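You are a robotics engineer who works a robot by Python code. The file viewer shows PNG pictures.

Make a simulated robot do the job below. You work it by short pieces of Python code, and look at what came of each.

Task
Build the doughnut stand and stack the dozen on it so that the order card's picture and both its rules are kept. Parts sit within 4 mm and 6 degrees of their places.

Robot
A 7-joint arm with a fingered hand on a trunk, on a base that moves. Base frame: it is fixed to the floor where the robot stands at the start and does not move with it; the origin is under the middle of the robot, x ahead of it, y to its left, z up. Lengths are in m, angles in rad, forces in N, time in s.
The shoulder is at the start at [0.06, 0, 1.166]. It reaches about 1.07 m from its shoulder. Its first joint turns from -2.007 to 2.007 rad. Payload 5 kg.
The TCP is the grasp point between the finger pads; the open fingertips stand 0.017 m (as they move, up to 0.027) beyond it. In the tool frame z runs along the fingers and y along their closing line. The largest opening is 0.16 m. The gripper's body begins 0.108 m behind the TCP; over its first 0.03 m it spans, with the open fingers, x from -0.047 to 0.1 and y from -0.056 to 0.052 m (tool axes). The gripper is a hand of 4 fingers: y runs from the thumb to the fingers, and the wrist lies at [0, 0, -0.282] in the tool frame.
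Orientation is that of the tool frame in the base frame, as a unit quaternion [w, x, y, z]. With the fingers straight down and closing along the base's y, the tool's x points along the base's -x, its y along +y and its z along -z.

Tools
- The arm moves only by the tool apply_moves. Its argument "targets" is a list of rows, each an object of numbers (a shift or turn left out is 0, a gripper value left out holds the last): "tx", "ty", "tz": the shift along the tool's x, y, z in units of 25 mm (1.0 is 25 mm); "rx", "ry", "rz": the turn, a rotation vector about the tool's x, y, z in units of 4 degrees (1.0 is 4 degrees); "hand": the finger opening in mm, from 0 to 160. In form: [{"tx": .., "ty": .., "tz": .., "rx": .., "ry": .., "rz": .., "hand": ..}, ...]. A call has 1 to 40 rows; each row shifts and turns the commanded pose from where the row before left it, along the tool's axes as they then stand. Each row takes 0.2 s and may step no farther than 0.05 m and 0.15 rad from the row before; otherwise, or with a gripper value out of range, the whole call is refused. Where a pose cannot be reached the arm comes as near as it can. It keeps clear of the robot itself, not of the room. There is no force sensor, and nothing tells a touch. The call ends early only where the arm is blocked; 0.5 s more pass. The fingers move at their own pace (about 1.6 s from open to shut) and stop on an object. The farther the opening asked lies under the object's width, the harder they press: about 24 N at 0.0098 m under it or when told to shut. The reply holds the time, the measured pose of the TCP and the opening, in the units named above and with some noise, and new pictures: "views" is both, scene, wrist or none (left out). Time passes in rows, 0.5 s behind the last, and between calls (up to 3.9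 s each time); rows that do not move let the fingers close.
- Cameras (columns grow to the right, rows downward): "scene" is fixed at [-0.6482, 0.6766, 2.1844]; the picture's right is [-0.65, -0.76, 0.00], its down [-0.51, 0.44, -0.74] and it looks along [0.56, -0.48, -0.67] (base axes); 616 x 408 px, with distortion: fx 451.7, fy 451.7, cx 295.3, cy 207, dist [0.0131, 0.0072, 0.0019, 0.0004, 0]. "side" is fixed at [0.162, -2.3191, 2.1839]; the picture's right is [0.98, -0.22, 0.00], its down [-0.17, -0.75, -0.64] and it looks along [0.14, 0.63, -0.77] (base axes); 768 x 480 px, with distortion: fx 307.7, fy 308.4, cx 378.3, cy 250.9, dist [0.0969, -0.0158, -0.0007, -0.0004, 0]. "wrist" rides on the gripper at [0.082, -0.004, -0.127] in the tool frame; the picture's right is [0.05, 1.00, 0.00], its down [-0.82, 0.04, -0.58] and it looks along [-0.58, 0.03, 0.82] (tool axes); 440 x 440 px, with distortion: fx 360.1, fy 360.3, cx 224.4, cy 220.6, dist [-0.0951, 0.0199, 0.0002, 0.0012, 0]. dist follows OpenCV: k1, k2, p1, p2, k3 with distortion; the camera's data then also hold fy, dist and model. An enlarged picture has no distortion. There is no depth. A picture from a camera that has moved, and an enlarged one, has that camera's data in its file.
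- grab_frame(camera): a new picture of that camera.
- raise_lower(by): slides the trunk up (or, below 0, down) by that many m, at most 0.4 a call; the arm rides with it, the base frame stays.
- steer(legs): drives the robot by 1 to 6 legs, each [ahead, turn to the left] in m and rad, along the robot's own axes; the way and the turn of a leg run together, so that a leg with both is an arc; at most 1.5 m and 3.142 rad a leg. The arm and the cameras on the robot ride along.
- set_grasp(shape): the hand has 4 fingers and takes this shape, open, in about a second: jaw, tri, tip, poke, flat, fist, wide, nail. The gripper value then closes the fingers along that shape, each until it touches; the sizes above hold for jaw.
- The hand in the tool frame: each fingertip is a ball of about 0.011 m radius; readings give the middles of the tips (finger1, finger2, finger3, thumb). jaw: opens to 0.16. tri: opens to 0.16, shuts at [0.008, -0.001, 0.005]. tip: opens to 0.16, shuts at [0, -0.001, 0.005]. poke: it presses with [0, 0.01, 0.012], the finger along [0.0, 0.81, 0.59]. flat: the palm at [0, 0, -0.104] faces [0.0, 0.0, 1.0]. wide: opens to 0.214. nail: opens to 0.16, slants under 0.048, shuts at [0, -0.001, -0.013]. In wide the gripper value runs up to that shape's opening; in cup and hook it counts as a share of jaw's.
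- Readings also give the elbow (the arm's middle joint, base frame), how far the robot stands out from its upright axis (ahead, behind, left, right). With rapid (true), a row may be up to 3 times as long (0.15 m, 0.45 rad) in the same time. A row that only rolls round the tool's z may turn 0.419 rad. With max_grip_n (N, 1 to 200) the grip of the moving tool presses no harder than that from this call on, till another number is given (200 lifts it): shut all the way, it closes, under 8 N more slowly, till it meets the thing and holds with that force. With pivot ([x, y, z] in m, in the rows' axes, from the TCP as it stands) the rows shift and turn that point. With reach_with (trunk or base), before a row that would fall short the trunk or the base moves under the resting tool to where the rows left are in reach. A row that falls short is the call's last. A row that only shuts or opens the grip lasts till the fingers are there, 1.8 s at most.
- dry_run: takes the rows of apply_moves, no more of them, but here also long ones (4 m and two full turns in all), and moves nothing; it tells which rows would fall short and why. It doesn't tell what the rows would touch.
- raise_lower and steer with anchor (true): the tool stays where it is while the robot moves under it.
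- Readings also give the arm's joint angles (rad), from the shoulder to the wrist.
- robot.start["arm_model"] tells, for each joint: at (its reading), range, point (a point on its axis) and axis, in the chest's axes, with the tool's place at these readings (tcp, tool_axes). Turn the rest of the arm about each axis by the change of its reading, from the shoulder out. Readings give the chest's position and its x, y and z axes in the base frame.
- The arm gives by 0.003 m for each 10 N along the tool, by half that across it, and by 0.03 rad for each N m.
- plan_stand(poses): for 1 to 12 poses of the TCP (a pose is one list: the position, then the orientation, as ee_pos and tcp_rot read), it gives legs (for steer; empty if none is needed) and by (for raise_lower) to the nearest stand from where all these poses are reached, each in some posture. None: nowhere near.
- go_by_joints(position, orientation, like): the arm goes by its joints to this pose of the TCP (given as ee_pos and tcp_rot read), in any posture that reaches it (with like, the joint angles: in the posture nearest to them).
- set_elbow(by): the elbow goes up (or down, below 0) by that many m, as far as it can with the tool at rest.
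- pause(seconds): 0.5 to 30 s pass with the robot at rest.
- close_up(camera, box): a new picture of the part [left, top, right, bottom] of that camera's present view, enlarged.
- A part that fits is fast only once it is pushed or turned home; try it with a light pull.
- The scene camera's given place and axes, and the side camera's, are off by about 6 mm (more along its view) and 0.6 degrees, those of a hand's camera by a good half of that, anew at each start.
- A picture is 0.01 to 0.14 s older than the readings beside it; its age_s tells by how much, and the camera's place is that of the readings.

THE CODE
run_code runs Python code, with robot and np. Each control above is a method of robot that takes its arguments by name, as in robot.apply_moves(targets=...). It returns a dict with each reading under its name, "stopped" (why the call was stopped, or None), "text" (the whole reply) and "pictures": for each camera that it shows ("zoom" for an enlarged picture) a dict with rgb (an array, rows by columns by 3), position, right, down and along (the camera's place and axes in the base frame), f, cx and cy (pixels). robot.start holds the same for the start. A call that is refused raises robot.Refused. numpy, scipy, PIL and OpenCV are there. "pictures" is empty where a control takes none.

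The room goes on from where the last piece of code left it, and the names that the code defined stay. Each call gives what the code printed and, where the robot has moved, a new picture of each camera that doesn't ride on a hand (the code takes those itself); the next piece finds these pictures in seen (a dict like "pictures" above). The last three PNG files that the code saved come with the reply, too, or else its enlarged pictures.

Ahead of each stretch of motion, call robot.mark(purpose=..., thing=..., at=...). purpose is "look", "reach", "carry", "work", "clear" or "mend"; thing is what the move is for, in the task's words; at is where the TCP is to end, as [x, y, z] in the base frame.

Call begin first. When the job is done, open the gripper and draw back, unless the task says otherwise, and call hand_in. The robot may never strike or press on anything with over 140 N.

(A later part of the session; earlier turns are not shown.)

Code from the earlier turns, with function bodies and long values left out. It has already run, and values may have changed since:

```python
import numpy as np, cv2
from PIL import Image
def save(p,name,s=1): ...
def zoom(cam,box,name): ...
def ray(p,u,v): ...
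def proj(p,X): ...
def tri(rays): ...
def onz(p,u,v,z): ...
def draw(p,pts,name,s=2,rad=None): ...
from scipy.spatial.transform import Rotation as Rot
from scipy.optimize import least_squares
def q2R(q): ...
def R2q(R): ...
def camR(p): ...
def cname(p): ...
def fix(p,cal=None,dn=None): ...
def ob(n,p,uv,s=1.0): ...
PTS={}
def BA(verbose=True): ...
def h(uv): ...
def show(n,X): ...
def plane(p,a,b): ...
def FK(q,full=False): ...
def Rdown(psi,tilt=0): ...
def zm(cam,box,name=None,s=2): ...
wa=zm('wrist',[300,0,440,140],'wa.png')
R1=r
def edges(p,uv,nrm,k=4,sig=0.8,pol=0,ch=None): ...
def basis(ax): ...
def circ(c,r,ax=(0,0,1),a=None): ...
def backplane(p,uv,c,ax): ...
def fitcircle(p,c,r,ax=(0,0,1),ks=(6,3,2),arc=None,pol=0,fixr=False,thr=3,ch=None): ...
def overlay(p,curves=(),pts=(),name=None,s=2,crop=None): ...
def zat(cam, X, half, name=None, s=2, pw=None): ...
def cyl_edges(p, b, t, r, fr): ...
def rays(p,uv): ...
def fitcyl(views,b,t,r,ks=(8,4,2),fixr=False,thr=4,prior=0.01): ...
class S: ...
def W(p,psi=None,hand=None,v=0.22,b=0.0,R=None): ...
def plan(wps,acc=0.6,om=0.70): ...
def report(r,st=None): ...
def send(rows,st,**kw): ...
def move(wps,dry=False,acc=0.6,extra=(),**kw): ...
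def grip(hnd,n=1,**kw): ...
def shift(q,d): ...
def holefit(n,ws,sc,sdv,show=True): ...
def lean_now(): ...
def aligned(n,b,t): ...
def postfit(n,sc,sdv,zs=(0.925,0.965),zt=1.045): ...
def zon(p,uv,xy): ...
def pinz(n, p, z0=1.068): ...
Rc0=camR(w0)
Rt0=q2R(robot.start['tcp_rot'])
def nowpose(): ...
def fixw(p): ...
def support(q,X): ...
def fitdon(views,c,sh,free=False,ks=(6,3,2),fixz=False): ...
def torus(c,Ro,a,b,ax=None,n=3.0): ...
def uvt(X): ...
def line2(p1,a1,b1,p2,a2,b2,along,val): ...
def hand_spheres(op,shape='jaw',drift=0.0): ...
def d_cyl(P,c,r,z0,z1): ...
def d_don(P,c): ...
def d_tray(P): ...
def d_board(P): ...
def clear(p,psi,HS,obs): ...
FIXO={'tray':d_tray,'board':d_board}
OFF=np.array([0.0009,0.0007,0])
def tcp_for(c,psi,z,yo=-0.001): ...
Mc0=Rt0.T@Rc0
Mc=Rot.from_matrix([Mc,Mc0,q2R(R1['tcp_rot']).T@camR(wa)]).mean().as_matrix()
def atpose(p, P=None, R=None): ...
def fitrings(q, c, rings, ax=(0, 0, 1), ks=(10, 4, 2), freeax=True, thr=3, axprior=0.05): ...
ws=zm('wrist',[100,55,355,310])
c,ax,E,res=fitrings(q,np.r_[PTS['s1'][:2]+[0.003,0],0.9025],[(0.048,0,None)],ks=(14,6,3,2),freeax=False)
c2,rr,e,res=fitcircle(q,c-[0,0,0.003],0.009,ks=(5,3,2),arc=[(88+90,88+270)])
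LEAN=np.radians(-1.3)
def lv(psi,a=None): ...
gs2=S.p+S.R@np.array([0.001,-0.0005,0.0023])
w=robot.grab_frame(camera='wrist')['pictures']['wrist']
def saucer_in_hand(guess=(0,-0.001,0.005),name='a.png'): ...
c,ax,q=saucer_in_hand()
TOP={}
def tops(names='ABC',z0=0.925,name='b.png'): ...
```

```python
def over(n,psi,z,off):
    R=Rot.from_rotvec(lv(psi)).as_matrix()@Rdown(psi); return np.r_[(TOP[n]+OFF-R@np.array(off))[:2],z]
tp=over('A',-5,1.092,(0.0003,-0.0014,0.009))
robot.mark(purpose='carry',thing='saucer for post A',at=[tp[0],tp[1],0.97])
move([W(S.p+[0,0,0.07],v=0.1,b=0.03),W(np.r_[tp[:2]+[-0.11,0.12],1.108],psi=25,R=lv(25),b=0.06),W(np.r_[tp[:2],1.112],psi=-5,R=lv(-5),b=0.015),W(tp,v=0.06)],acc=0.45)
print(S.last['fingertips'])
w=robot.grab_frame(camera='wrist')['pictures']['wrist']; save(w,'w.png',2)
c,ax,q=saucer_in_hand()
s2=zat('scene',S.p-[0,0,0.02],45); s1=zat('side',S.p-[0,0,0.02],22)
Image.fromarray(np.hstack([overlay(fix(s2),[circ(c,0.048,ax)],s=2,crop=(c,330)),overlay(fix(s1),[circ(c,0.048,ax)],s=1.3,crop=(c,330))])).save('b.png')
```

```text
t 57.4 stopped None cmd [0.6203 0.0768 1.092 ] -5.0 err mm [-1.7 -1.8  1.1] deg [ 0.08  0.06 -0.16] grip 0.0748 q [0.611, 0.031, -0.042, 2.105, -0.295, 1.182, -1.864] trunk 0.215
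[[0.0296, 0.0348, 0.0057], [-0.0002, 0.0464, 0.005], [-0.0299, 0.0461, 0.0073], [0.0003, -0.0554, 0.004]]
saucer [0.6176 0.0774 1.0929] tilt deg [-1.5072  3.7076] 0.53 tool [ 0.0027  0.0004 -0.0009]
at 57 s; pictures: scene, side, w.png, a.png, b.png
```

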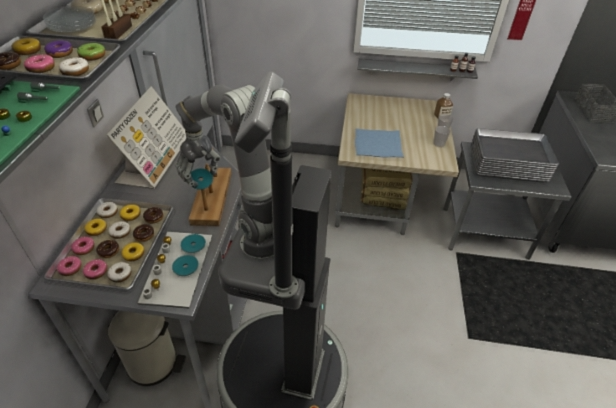

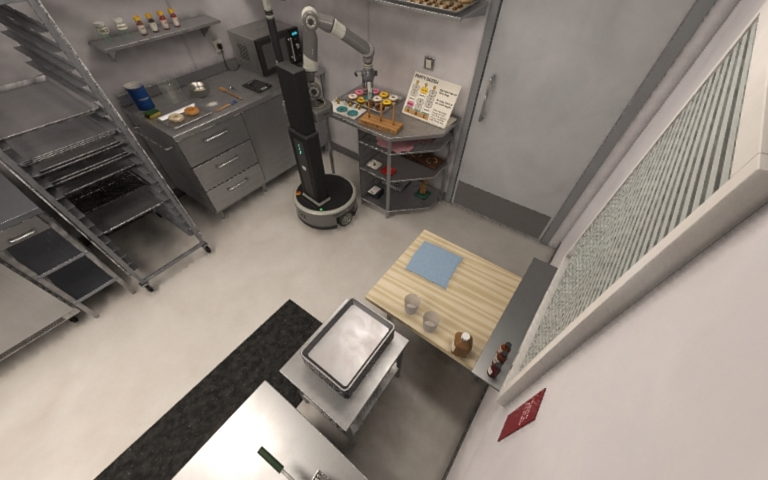

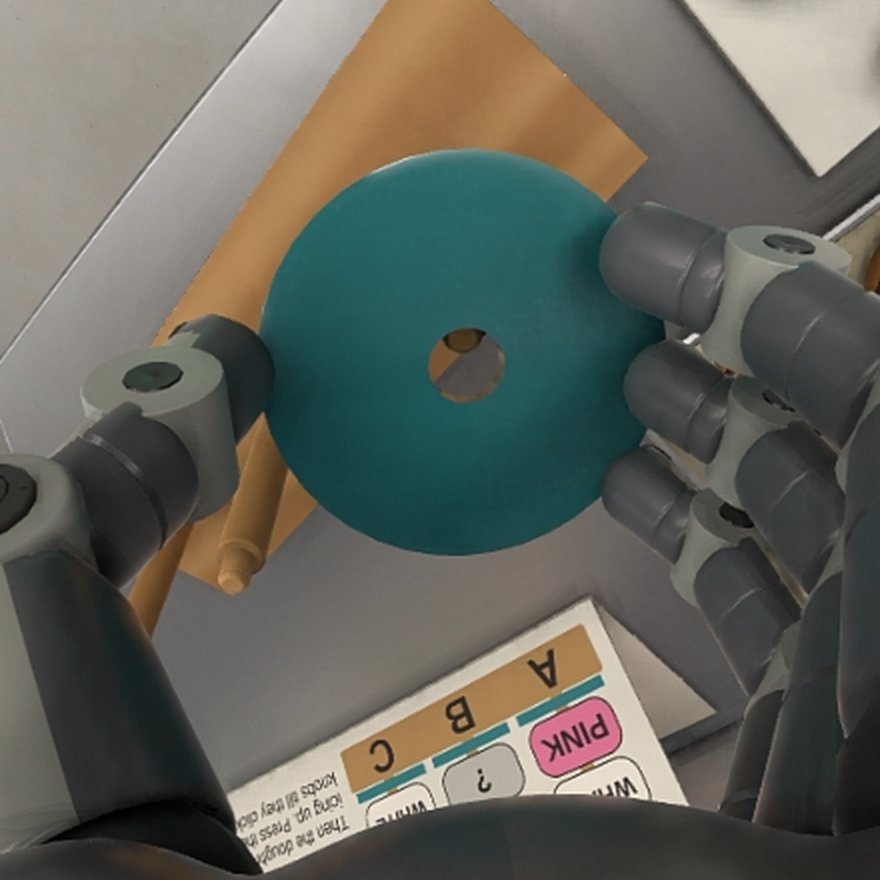

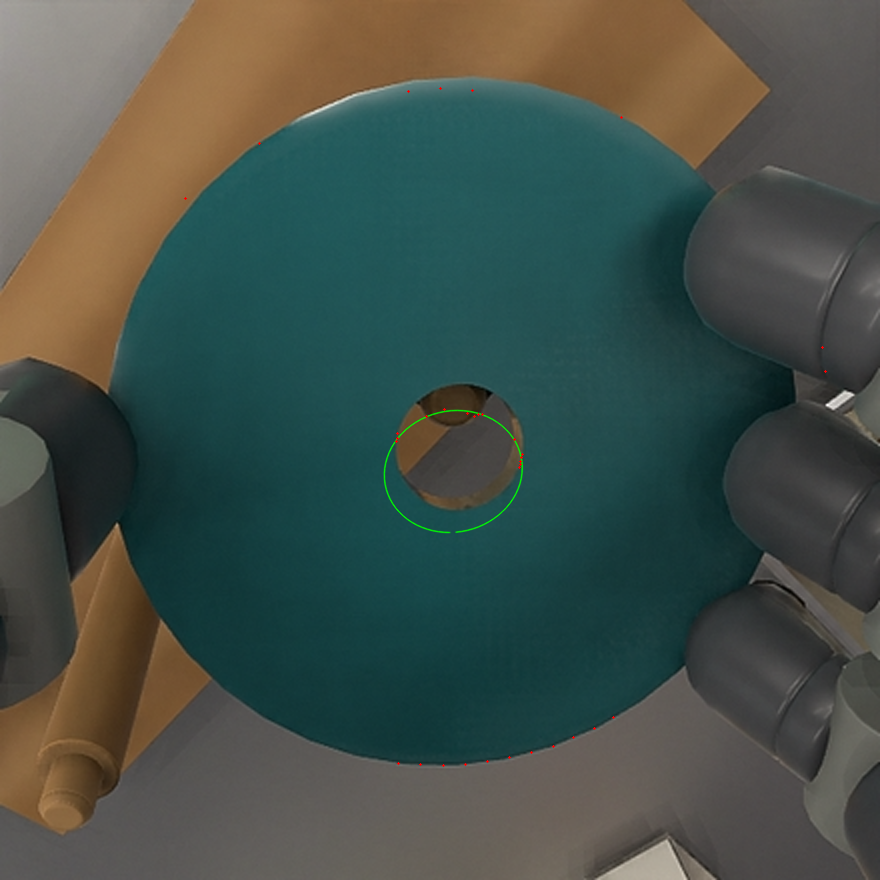

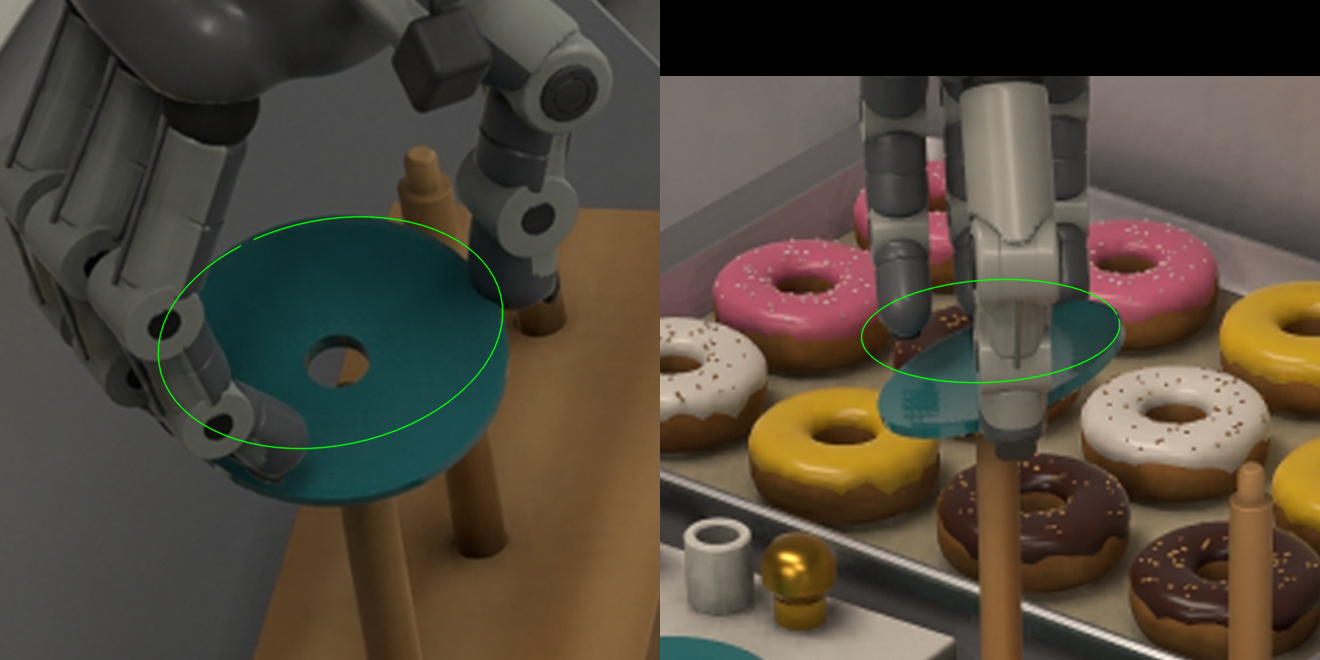

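```python
def fitring_multi(views,c,ax,ks=(10,5,3,2),thr=3):
    c=np.array(c,float);ax=np.array(ax,float);ax/=np.linalg.norm(ax)
    for k in ks:
        E=[]
        for q,rings in views:
            for r,dz,arc in rings:
                a=np.linspace(0,2*np.pi,90,endpoint=False) if arc is None else np.concatenate([np.radians(np.arange(x,y,3.)) for x,y in arc])
                cc=c+ax*dz; uv=proj(q,circ(cc,r,ax,a)); t=proj(q,circ(cc,r,ax,a+.01))-uv; n=np.stack([t[:,1],-t[:,0]],1); n/=np.linalg.norm(n,axis=1)[:,None]
                e,st=edges(q,uv,n,k); ok=st>thr; E.append((q,r,dz,a[ok],e[ok],n[ok]))
        def f(x):
            A=np.r_[x[3:5],1];A/=np.linalg.norm(A)
            return np.concatenate([((proj(q,circ(x[:3]+A*dz,r,A,a))-e)*n).sum(1) for q,r,dz,a,e,n in E])
        so=least_squares(f,np.r_[c,ax[:2]/ax[2]],loss='cauchy',f_scale=max(0.5,k/6),x_scale=[1e-3]*3+[.02]*2)
        c=so.x[:3];ax=np.r_[so.x[3:5],1];ax/=np.linalg.norm(ax)
    return c,ax,E,float(np.median(np.abs(so.fun)))
hc=tri([ray(q,*h((459,447))),ray(fix(s2),*(proj(fix(s2),c)+(np.array([337,361])-330)/2))]); print(hc)
ax0=np.array([-np.sin(np.radians(20)),0.08,np.cos(np.radians(20))])
c1_,ax1,E,res=fitring_multi([(q,[(0.048,0,None),(0.009,-0.003,None)]),(fix(s2),[(0.048,0,None)])],hc[0]+0.003*ax0,ax0,ks=(14,10,6,3,2))
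print(c1_,ax1,np.degrees(np.arcsin(ax1[:2])),res,'tool',S.R.T@(c1_-S.p),S.R.T@ax1,'hole-top',c1_-0.003*ax1-TOP['A'])
cv=[circ(c1_,0.048,ax1),circ(c1_-0.003*ax1,0.009,ax1),circ(np.r_[TOP['A'][:2],1.068],0.004)]
overlay(q,cv,[E[0][4],E[1][4]],'a.png')
Image.fromarray(np.hstack([overlay(fix(s2),cv,s=2,crop=(c,330)),overlay(fix(s1),cv,s=1.3,crop=(c,330))])).save('b.png')
print(robot.dry_run(targets=[{'tx':0}])['text'])
w=robot.grab_frame(camera='wrist')['pictures']['wrist']; save(w,'w.png',2)
```

```text
(array([0.6175, 0.0778, 1.0823]), [0.0008, 0.0008])
[0.6205 0.0789 1.0797] [-0.2815  0.1273  0.9511] [-16.35     7.3153] 0.20539474064705918 tool [-0.      0.0019  0.0124] [ 0.2915  0.1239 -0.9485] hole-top [0.0024 0.0036 0.0108]
every row is in reach
fingertips at the last pose, as now bent (base frame): [[0.591, 0.113, 1.087], [0.622, 0.122, 1.087], [0.652, 0.119, 1.086], [0.613, 0.02, 1.087]]
at 57 s; pictures: scene, side, a.png, b.png, w.png
```

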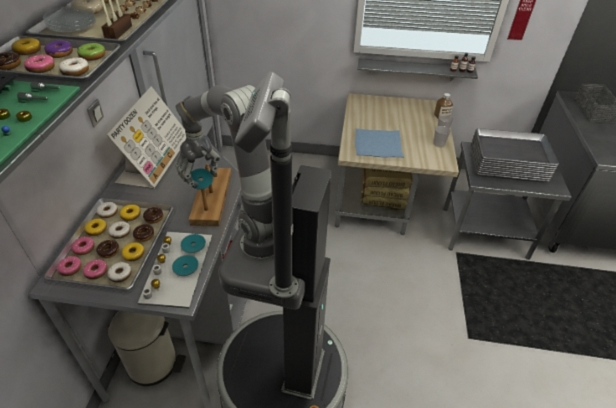

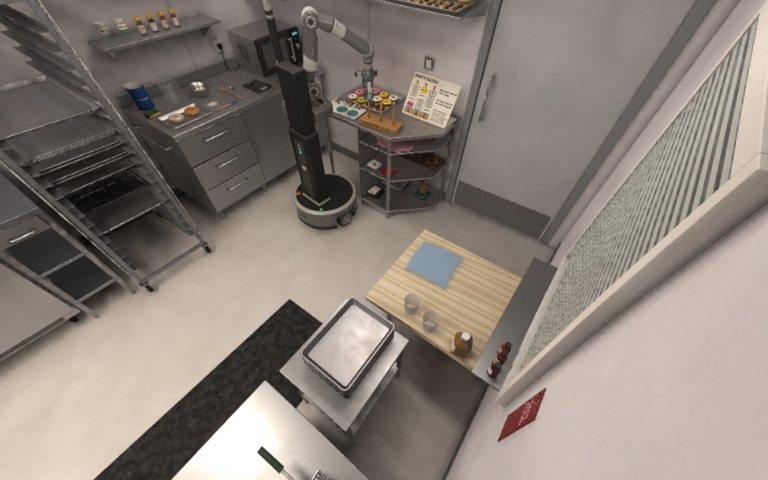

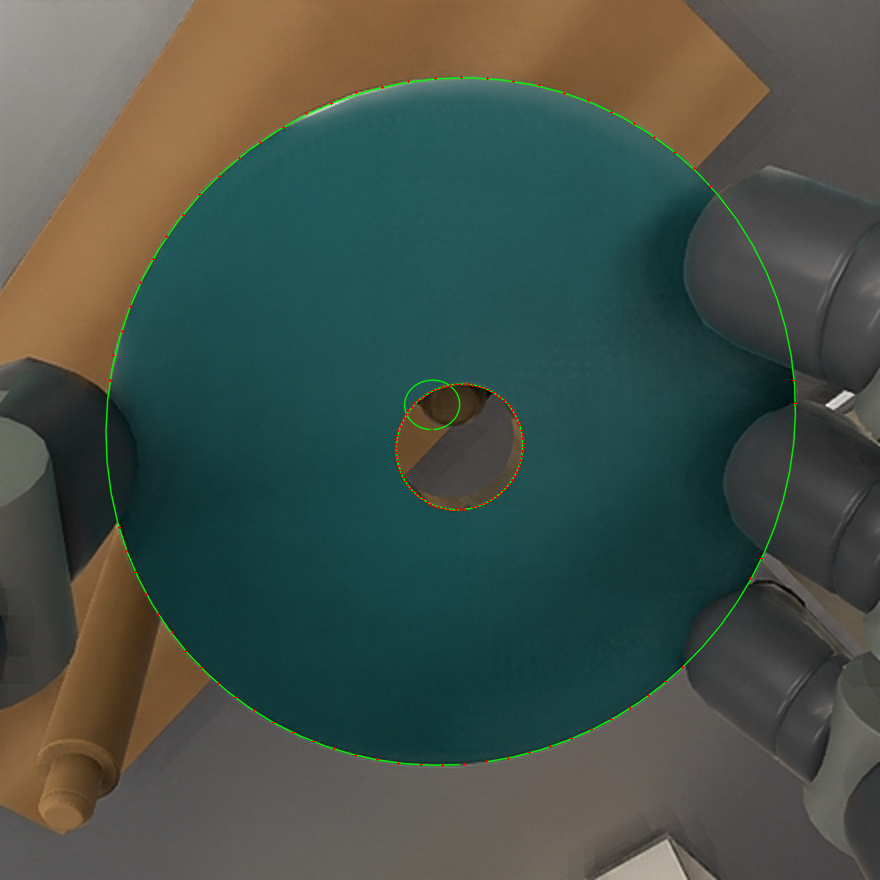

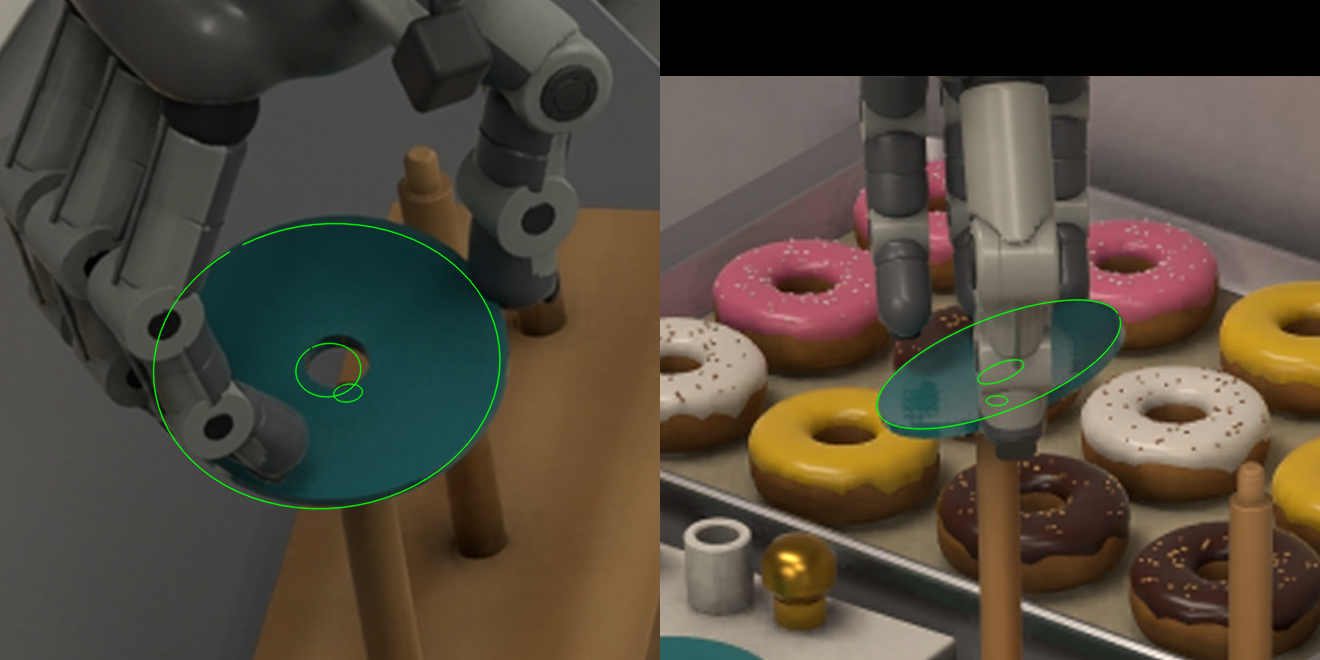

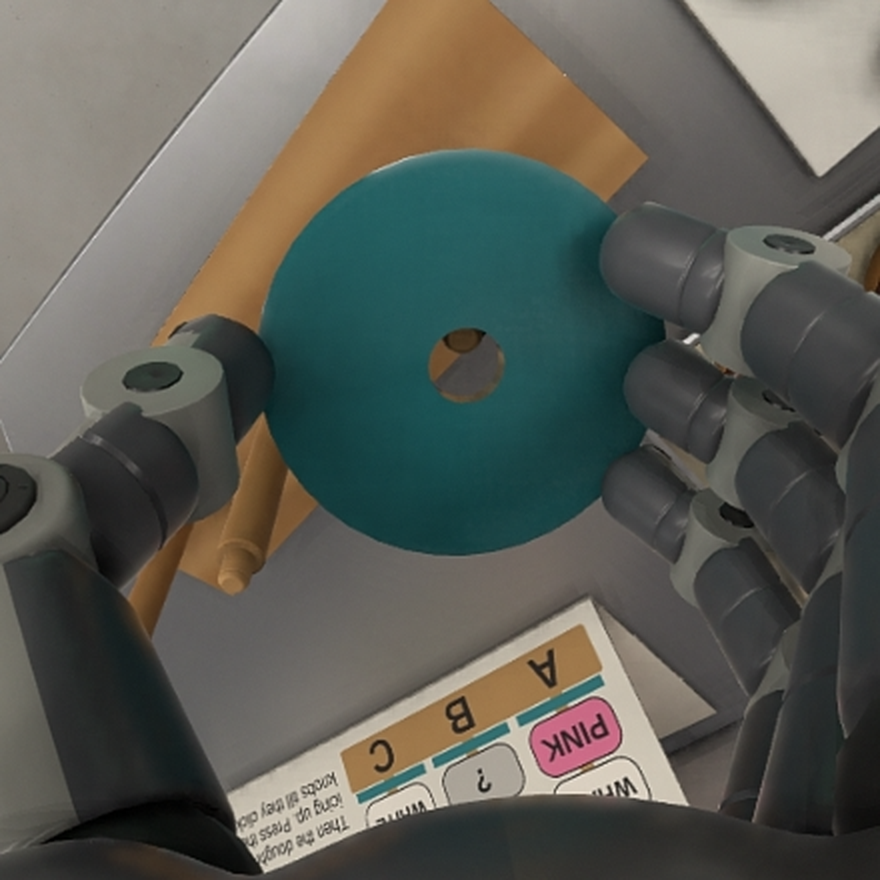

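```python
def ringfit2(qw,c,ax,fixed,pts,ks=(8,4,2),wr=None):
    # joint fit of the hand's offset d and a saucer; pts: (3D point, pixel in qw, sigma)
    c=np.array(c,float);ax=np.array(ax,float);d=np.zeros(3)
    wr=wr or [(0.048,0,None),(0.009,-0.003,None)]
    for k in ks:
        E=[]
        for i,(q,rings) in enumerate([(shift(qw,d),wr)]+[(f_,[(0.048,0,None)]) for f_ in fixed]):
            for r,dz,arc in rings:
                a=np.linspace(0,2*np.pi,90,endpoint=False) if arc is None else np.concatenate([np.radians(np.arange(x,y,3.)) for x,y in arc])
                cc=c+ax*dz; uv=proj(q,circ(cc,r,ax,a)); t=proj(q,circ(cc,r,ax,a+.01))-uv; n=np.stack([t[:,1],-t[:,0]],1); n/=np.linalg.norm(n,axis=1)[:,None]
                e,st=edges(q,uv,n,k); ok=st>3; E.append((i,q,r,dz,a[ok],e[ok],n[ok]))
        def f(x):
            A=np.r_[x[3:5],1];A/=np.linalg.norm(A); qq=shift(qw,x[5:])
            o=[((proj(qq if i==0 else q,circ(x[:3]+A*dz,r,A,a))-e)*n).sum(1) for i,q,r,dz,a,e,n in E]
            return np.concatenate(o+[(proj(qq,X)-uv)/s for X,uv,s in pts]+[x[5:]/0.004])
        so=least_squares(f,np.r_[c,ax[:2]/ax[2],d],loss='soft_l1',f_scale=max(0.4,k/8),x_scale=[1e-3]*3+[.02]*2+[1e-3]*3)
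        c=so.x[:3];ax=np.r_[so.x[3:5],1];ax/=np.linalg.norm(ax);d=so.x[5:]
    return c,ax,d,float(np.median(np.abs(so.fun)))
pinA=np.r_[TOP['A'][:2],1.068]; pinB=np.r_[TOP['B'][:2],1.068]
c1_,ax1,d1,res=ringfit2(q,c1_,ax1,[fix(s2),fix(s1)],[(pinA,np.array(h((452,406))),0.5),(pinB,np.array(h((65,818))),0.5),(PTS['bc1'],np.array(h((769,90))),0.7)])
print(c1_,ax1,d1*1e3,res,'hole-pin',(c1_-0.003*ax1-pinA)*1e3)
qq=shift(q,d1); print(proj(qq,pinA)*2,proj(qq,pinB)*2,proj(qq,PTS['bc1'])*2)
cv=[circ(c1_,0.048,ax1),circ(c1_-0.003*ax1,0.009,ax1),circ(pinA,0.0035)]
Image.fromarray(np.hstack([overlay(fix(s2),cv,s=2,crop=(c,330)),overlay(fix(s1),cv,s=1.3,crop=(c,330))])).save('b.png')
```

```text
[0.62   0.076  1.0811] [-0.2817  0.1301  0.9507] [-0.4876 -2.9094  1.405 ] 0.20874549405432358 hole-pin [ 1.8554  0.7123 10.2132]
[450.8734 401.745 ] [ 64.7749 811.0444] [769.0356  91.2736]
at 57 s; pictures: b.png
```

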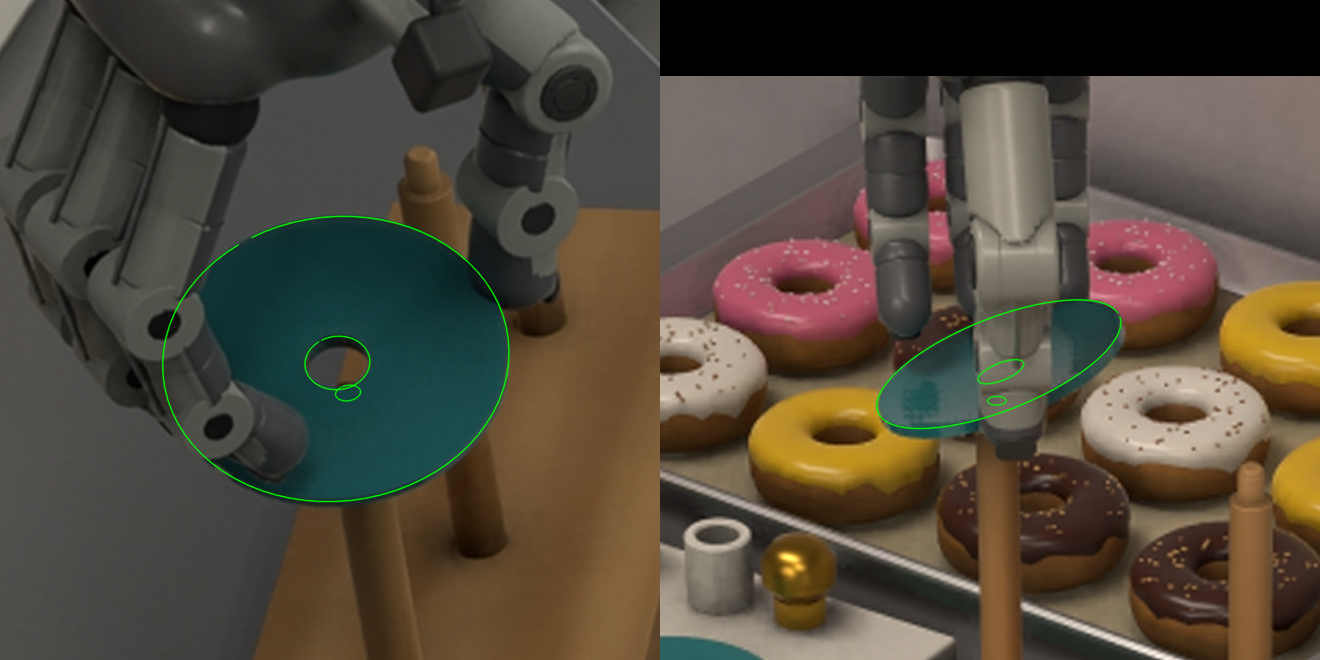

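```python
def level_to(hole_real,ax,d,target):
    # new commanded pose that levels the held ring and brings its hole to target
    rv=np.cross(ax,[0,0,1.]); rv=rv/np.linalg.norm(rv)*np.arccos(ax[2]); Q=Rot.from_rotvec(rv)
    P=target+Q.apply(S.p+d-hole_real)-d
    return P,(Q*Rot.from_rotvec(lean_now())).as_rotvec()
P,lean=level_to(c1_-0.003*ax1,ax1,d1,pinA-[0,0,0.001]); print(P,lean)
robot.mark(purpose='mend',thing='saucer for post A',at=list(P))
rows,st=plan([W(P,R=lean,v=0.08)],acc=0.25); print(len(rows),robot.dry_run(targets=rows)['text'][:30]); send(rows,st)
print(S.last['fingertips'])
w=robot.grab_frame(camera='wrist')['pictures']['wrist']; save(w,'w.png',2)
ws=zm('wrist',[100,55,355,310]); q=atpose(ws); wz=zm('wrist',[195,145,270,220],'a.png')
s2=zat('scene',pinA,45); s1=zat('side',pinA,22)
cv=[circ(pinA+[0,0,0.002],0.048),circ(pinA-[0,0,0.001],0.009)]
Image.fromarray(np.hstack([overlay(fix(s2),cv,s=2,crop=(c,330)),overlay(fix(s1),cv,s=1.3,crop=(c,330))])).save('b.png')
```

```text
[0.6228 0.0741 1.0801] [ 0.1547  0.2845 -0.0034]
9 every row is in reach
fingerti
t 59.5 stopped None cmd [0.6228 0.0741 1.0801] -5.0 err mm [-1.7 -1.4  0.9] deg [-0.17 -0.1   0.22] grip 0.0748 q [0.668, 0.257, -0.065, 1.894, -0.314, 1.541, -2.115] trunk 0.215
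[[0.0296, 0.0348, 0.0057], [-0.0002, 0.0464, 0.005], [-0.0296, 0.045, 0.0069], [0.0003, -0.0554, 0.004]]
at 59 s; pictures: scene, side, w.png, a.png, b.png
```

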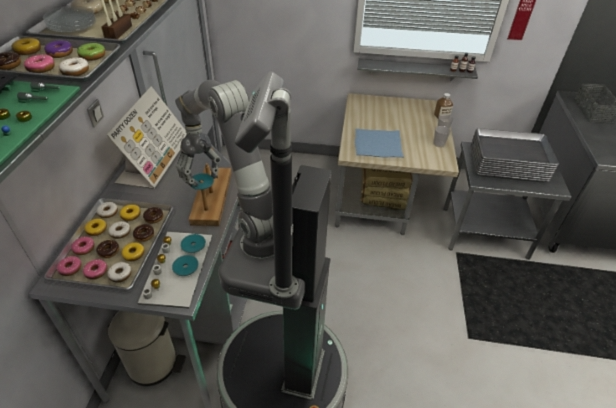

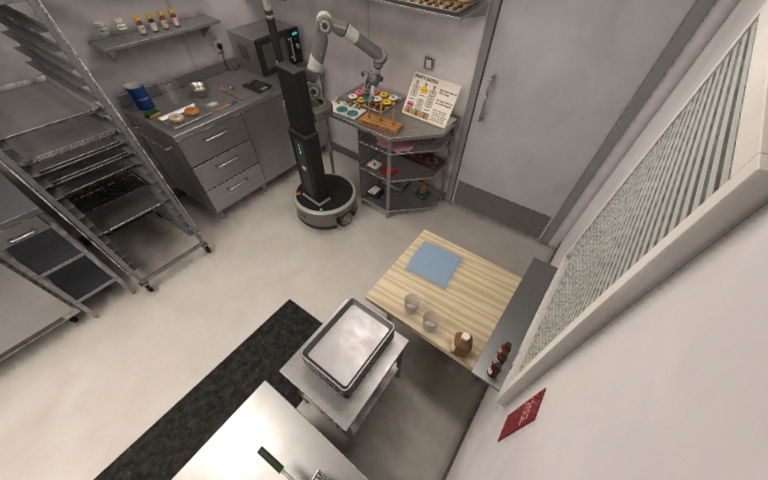

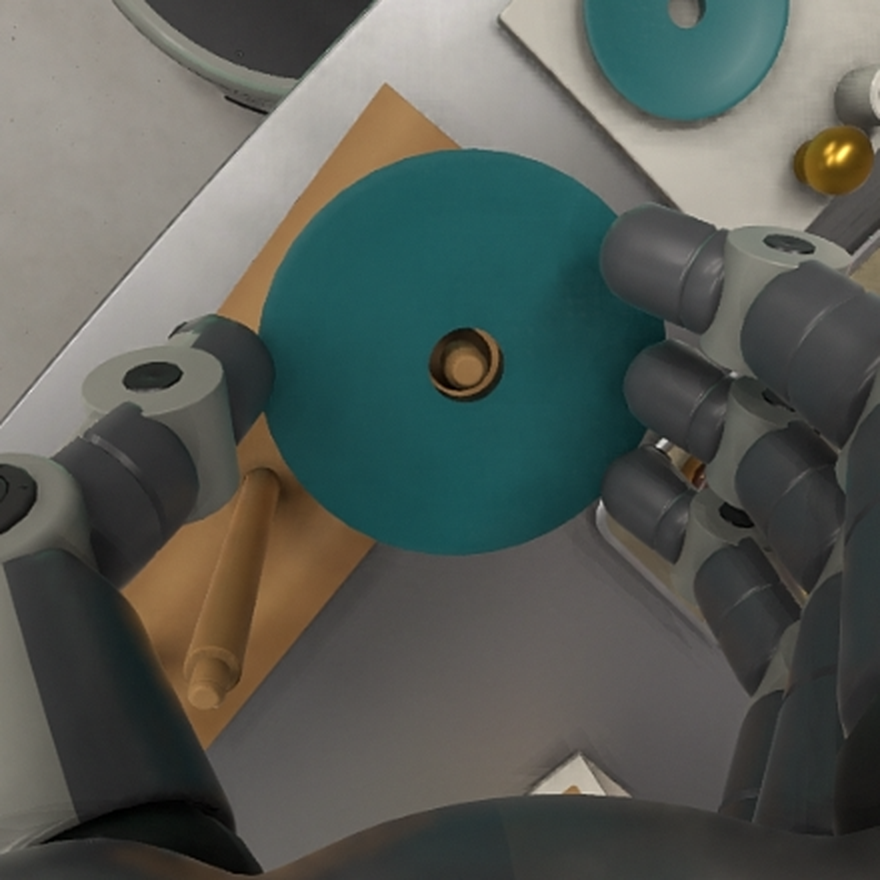

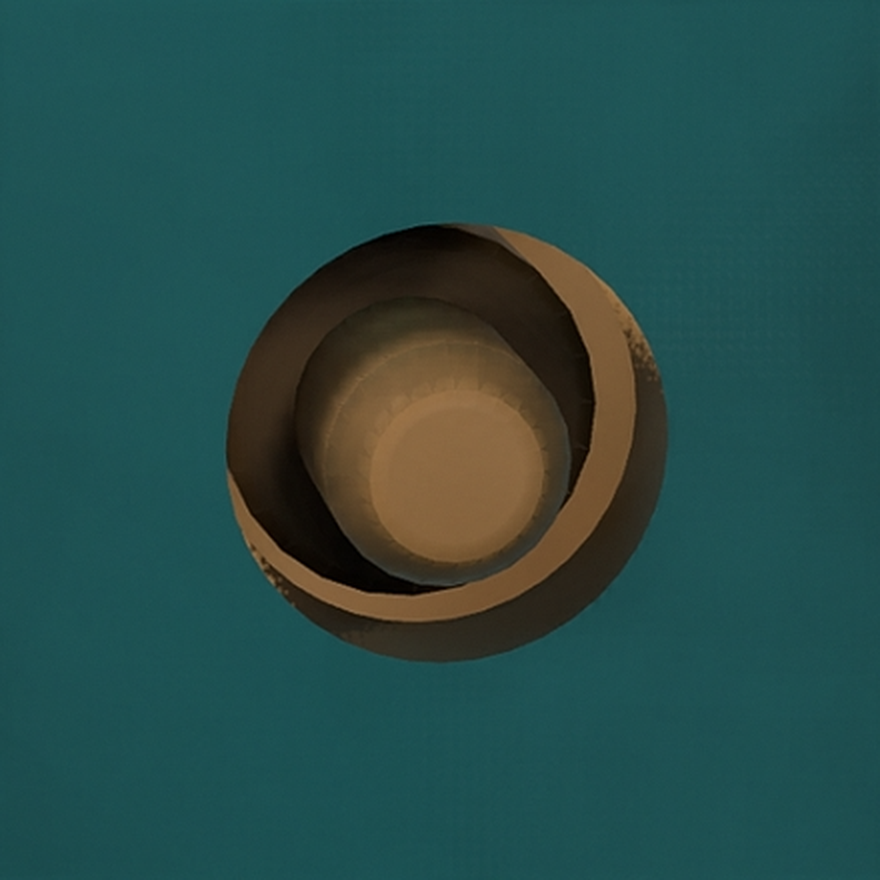

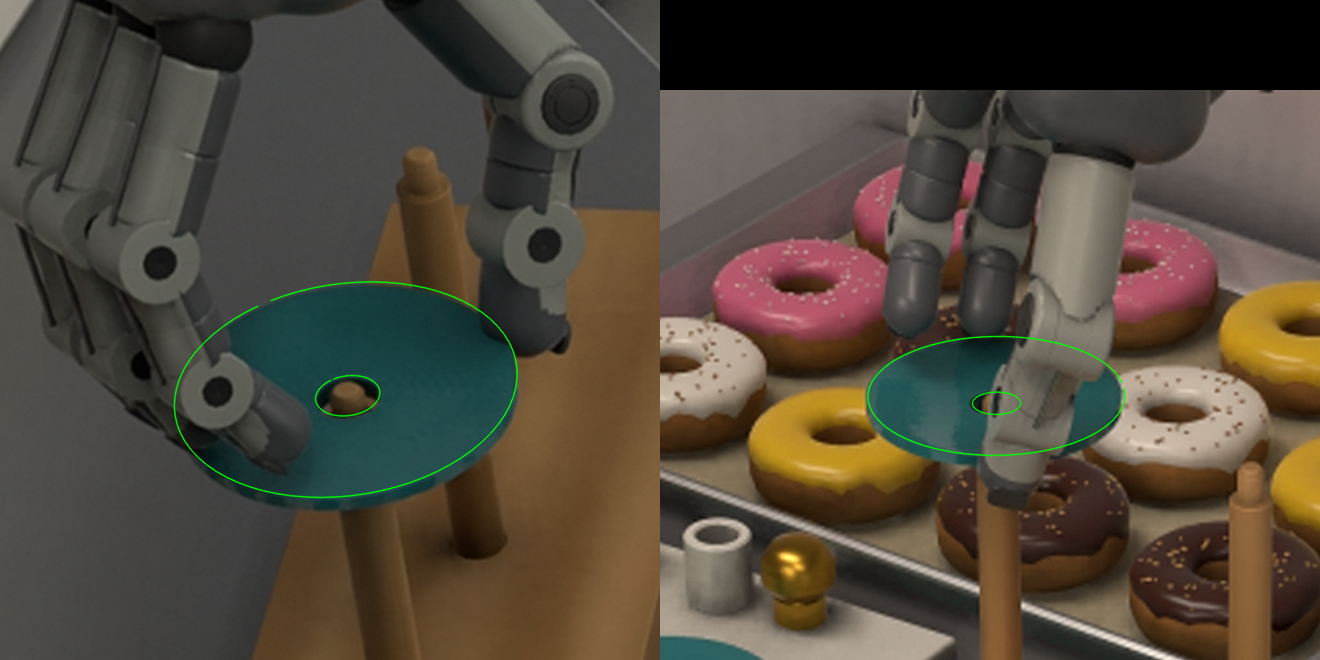

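```python
qz=atpose(wz)
def px_to(qa,uv,qb):  # same camera, other zoom
    o,d=ray(qa,*uv); return proj(qb,o+d*0.15)
c2_,ax2,d2,res=ringfit2(shift(q,d1*0),pinA+[0,0,0.002]-d1*0,[0,0,1],[fix(s2),fix(s1)],[(pinA,px_to(qz,h((457,481)),q),0.2)],ks=(14,8,4,2))
print(c2_,np.degrees(ax2[:2]),d2*1e3,res,'hole-pin',(c2_-0.003*ax2-pinA)*1e3)
qq=shift(qz,d2); overlay(qq,[circ(c2_-0.003*ax2,0.009,ax2),circ(c2_-0.008*ax2,0.009,ax2),circ(pinA,0.0033),circ(pinA-[0,0,0.0115],0.008),circ(pinA-[0,0,0.0115],0.005)],name='a.png')
# clearance of the leaning hand to post B on the way down
HSx=hand_spheres(0.08); HSx=np.vstack([HSx[:-1],[[x,y,-0.128,0.022] for x in(-0.025,0,0.025) for y in (-0.034,0,0.03)]])
for z in (1.0,0.98,0.97,0.965,0.96):
    Pp=np.r_[S.p[:2]+d2[:2],z]+HSx[:,:3]@S.R.T; print(z,[round(float((FIXO[k](Pp)-HSx[:,3]).min())*1e3) for k in ('postA','postB','board')])
```

```text
[0.6179 0.0749 1.0683] [-2.1759 -1.1115] [-1.4779 -2.9677  0.247 ] 0.3615175877337832 hole-pin [-1.0282 -0.0118 -2.7278]
1.0 [26, 23, 61]
0.98 [13, 7, 41]
0.97 [6, 0, 31]
0.965 [3, -1, 26]
0.96 [1, -2, 21]
at 59 s; pictures: a.png
```

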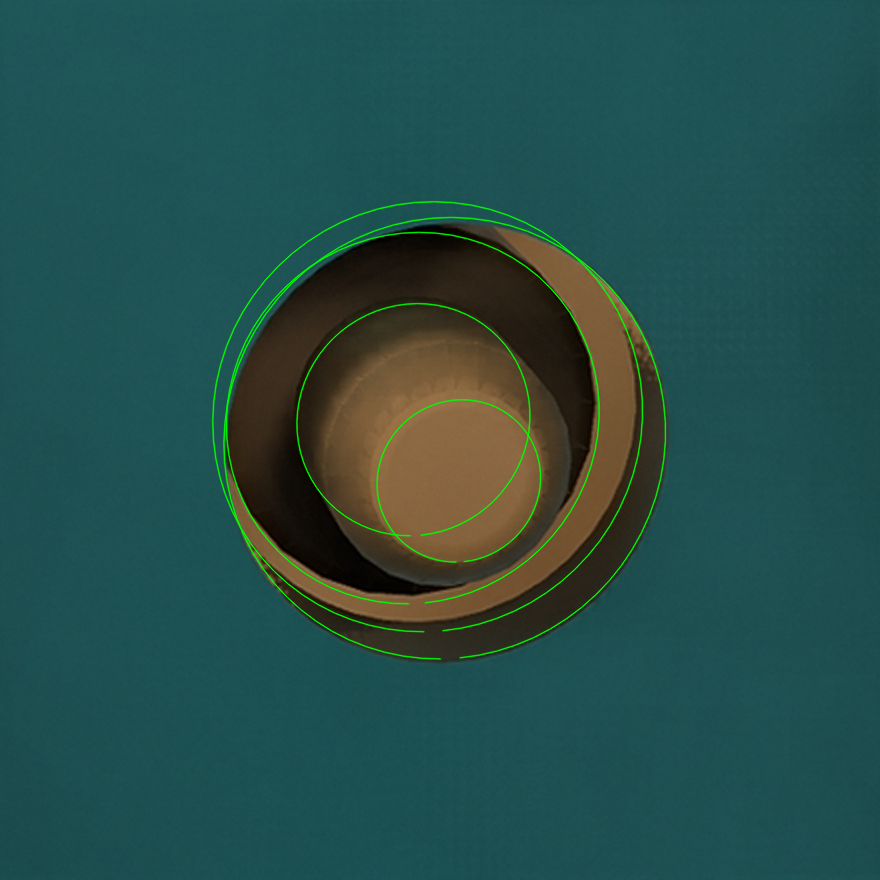

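```python
xy=S.p[:2]+[0.0011,0.0001]
robot.mark(purpose='carry',thing='saucer for post A',at=[xy[0],xy[1],0.978])
move([W(np.r_[xy,S.p[2]-0.002],v=0.012,b=0.001),W(np.r_[xy,S.p[2]-0.013],v=0.015)])
print(S.last['fingertips'])
w=robot.grab_frame(camera='wrist')['pictures']['wrist']; save(w,'w.png',2)
s2=zat('scene',pinA,45,'b.png')
```

```text
t 60.9 stopped None cmd [0.6239 0.0742 1.0671] -5.0 err mm [-2.1 -1.3 -0.2] deg [-0.17 -0.1   0.22] grip 0.0748 q [0.668, 0.278, -0.065, 1.904, -0.297, 1.499, -2.103] trunk 0.215
[[0.0296, 0.0348, 0.0057], [-0.0002, 0.0464, 0.005], [-0.0296, 0.045, 0.0069], [0.0003, -0.0554, 0.004]]
at 61 s; pictures: scene, side, w.png, b.png
```

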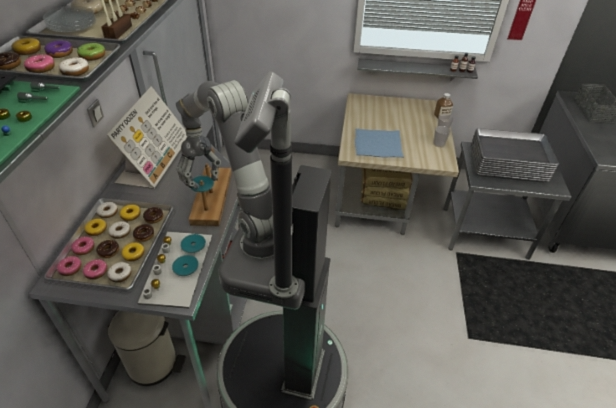

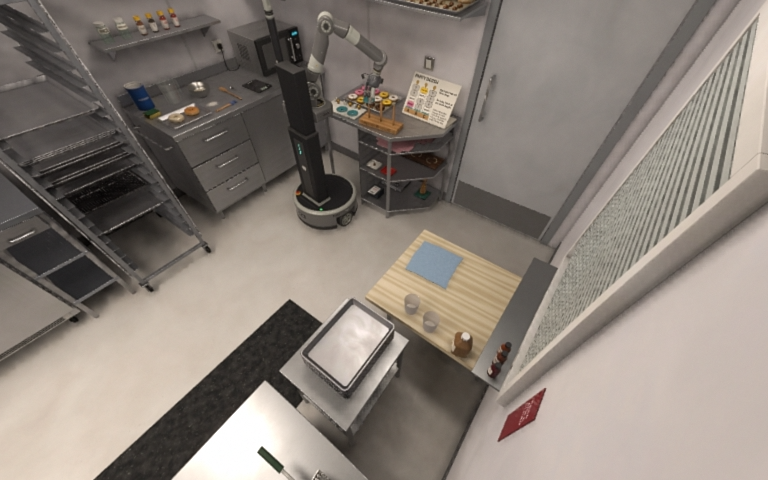

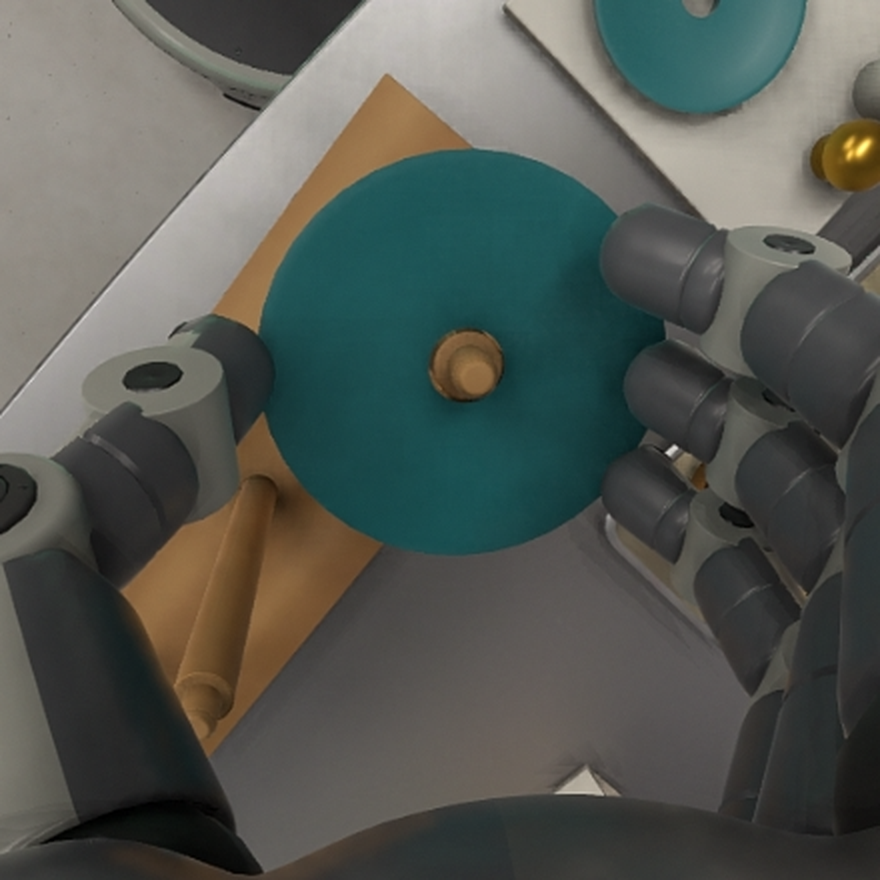

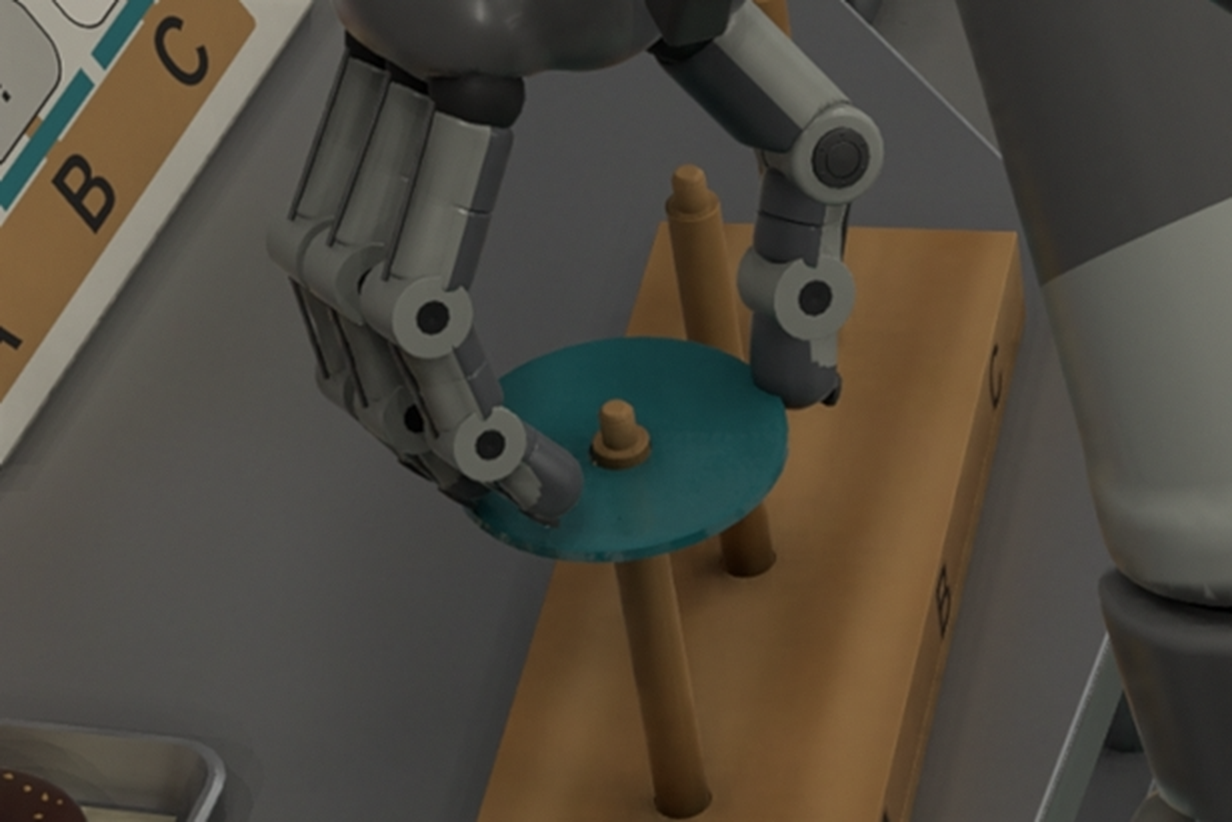

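```python
move([W(np.r_[xy,0.978],v=0.07)],acc=0.25)
print(S.last['fingertips'])
w=robot.grab_frame(camera='wrist')['pictures']['wrist']; save(w,'w.png',2)
s2=zat('scene',pinA-[0,0,0.05],55,'b.png'); s1=zat('side',pinA-[0,0,0.04],25,'a.png')
```

```text
t 62.8 stopped None cmd [0.6239 0.0742 0.978 ] -5.0 err mm [-1.8  1.4  1. ] deg [-0.19  0.02  0.11] grip 0.0747 q [0.672, 0.41, -0.059, 1.976, -0.187, 1.251, -2.047] trunk 0.215
[[0.0296, 0.0348, 0.0057], [-0.0002, 0.0464, 0.005], [-0.0296, 0.045, 0.0069], [0.0003, -0.0554, 0.004]]
at 63 s; pictures: scene, side, w.png, b.png, a.png
```

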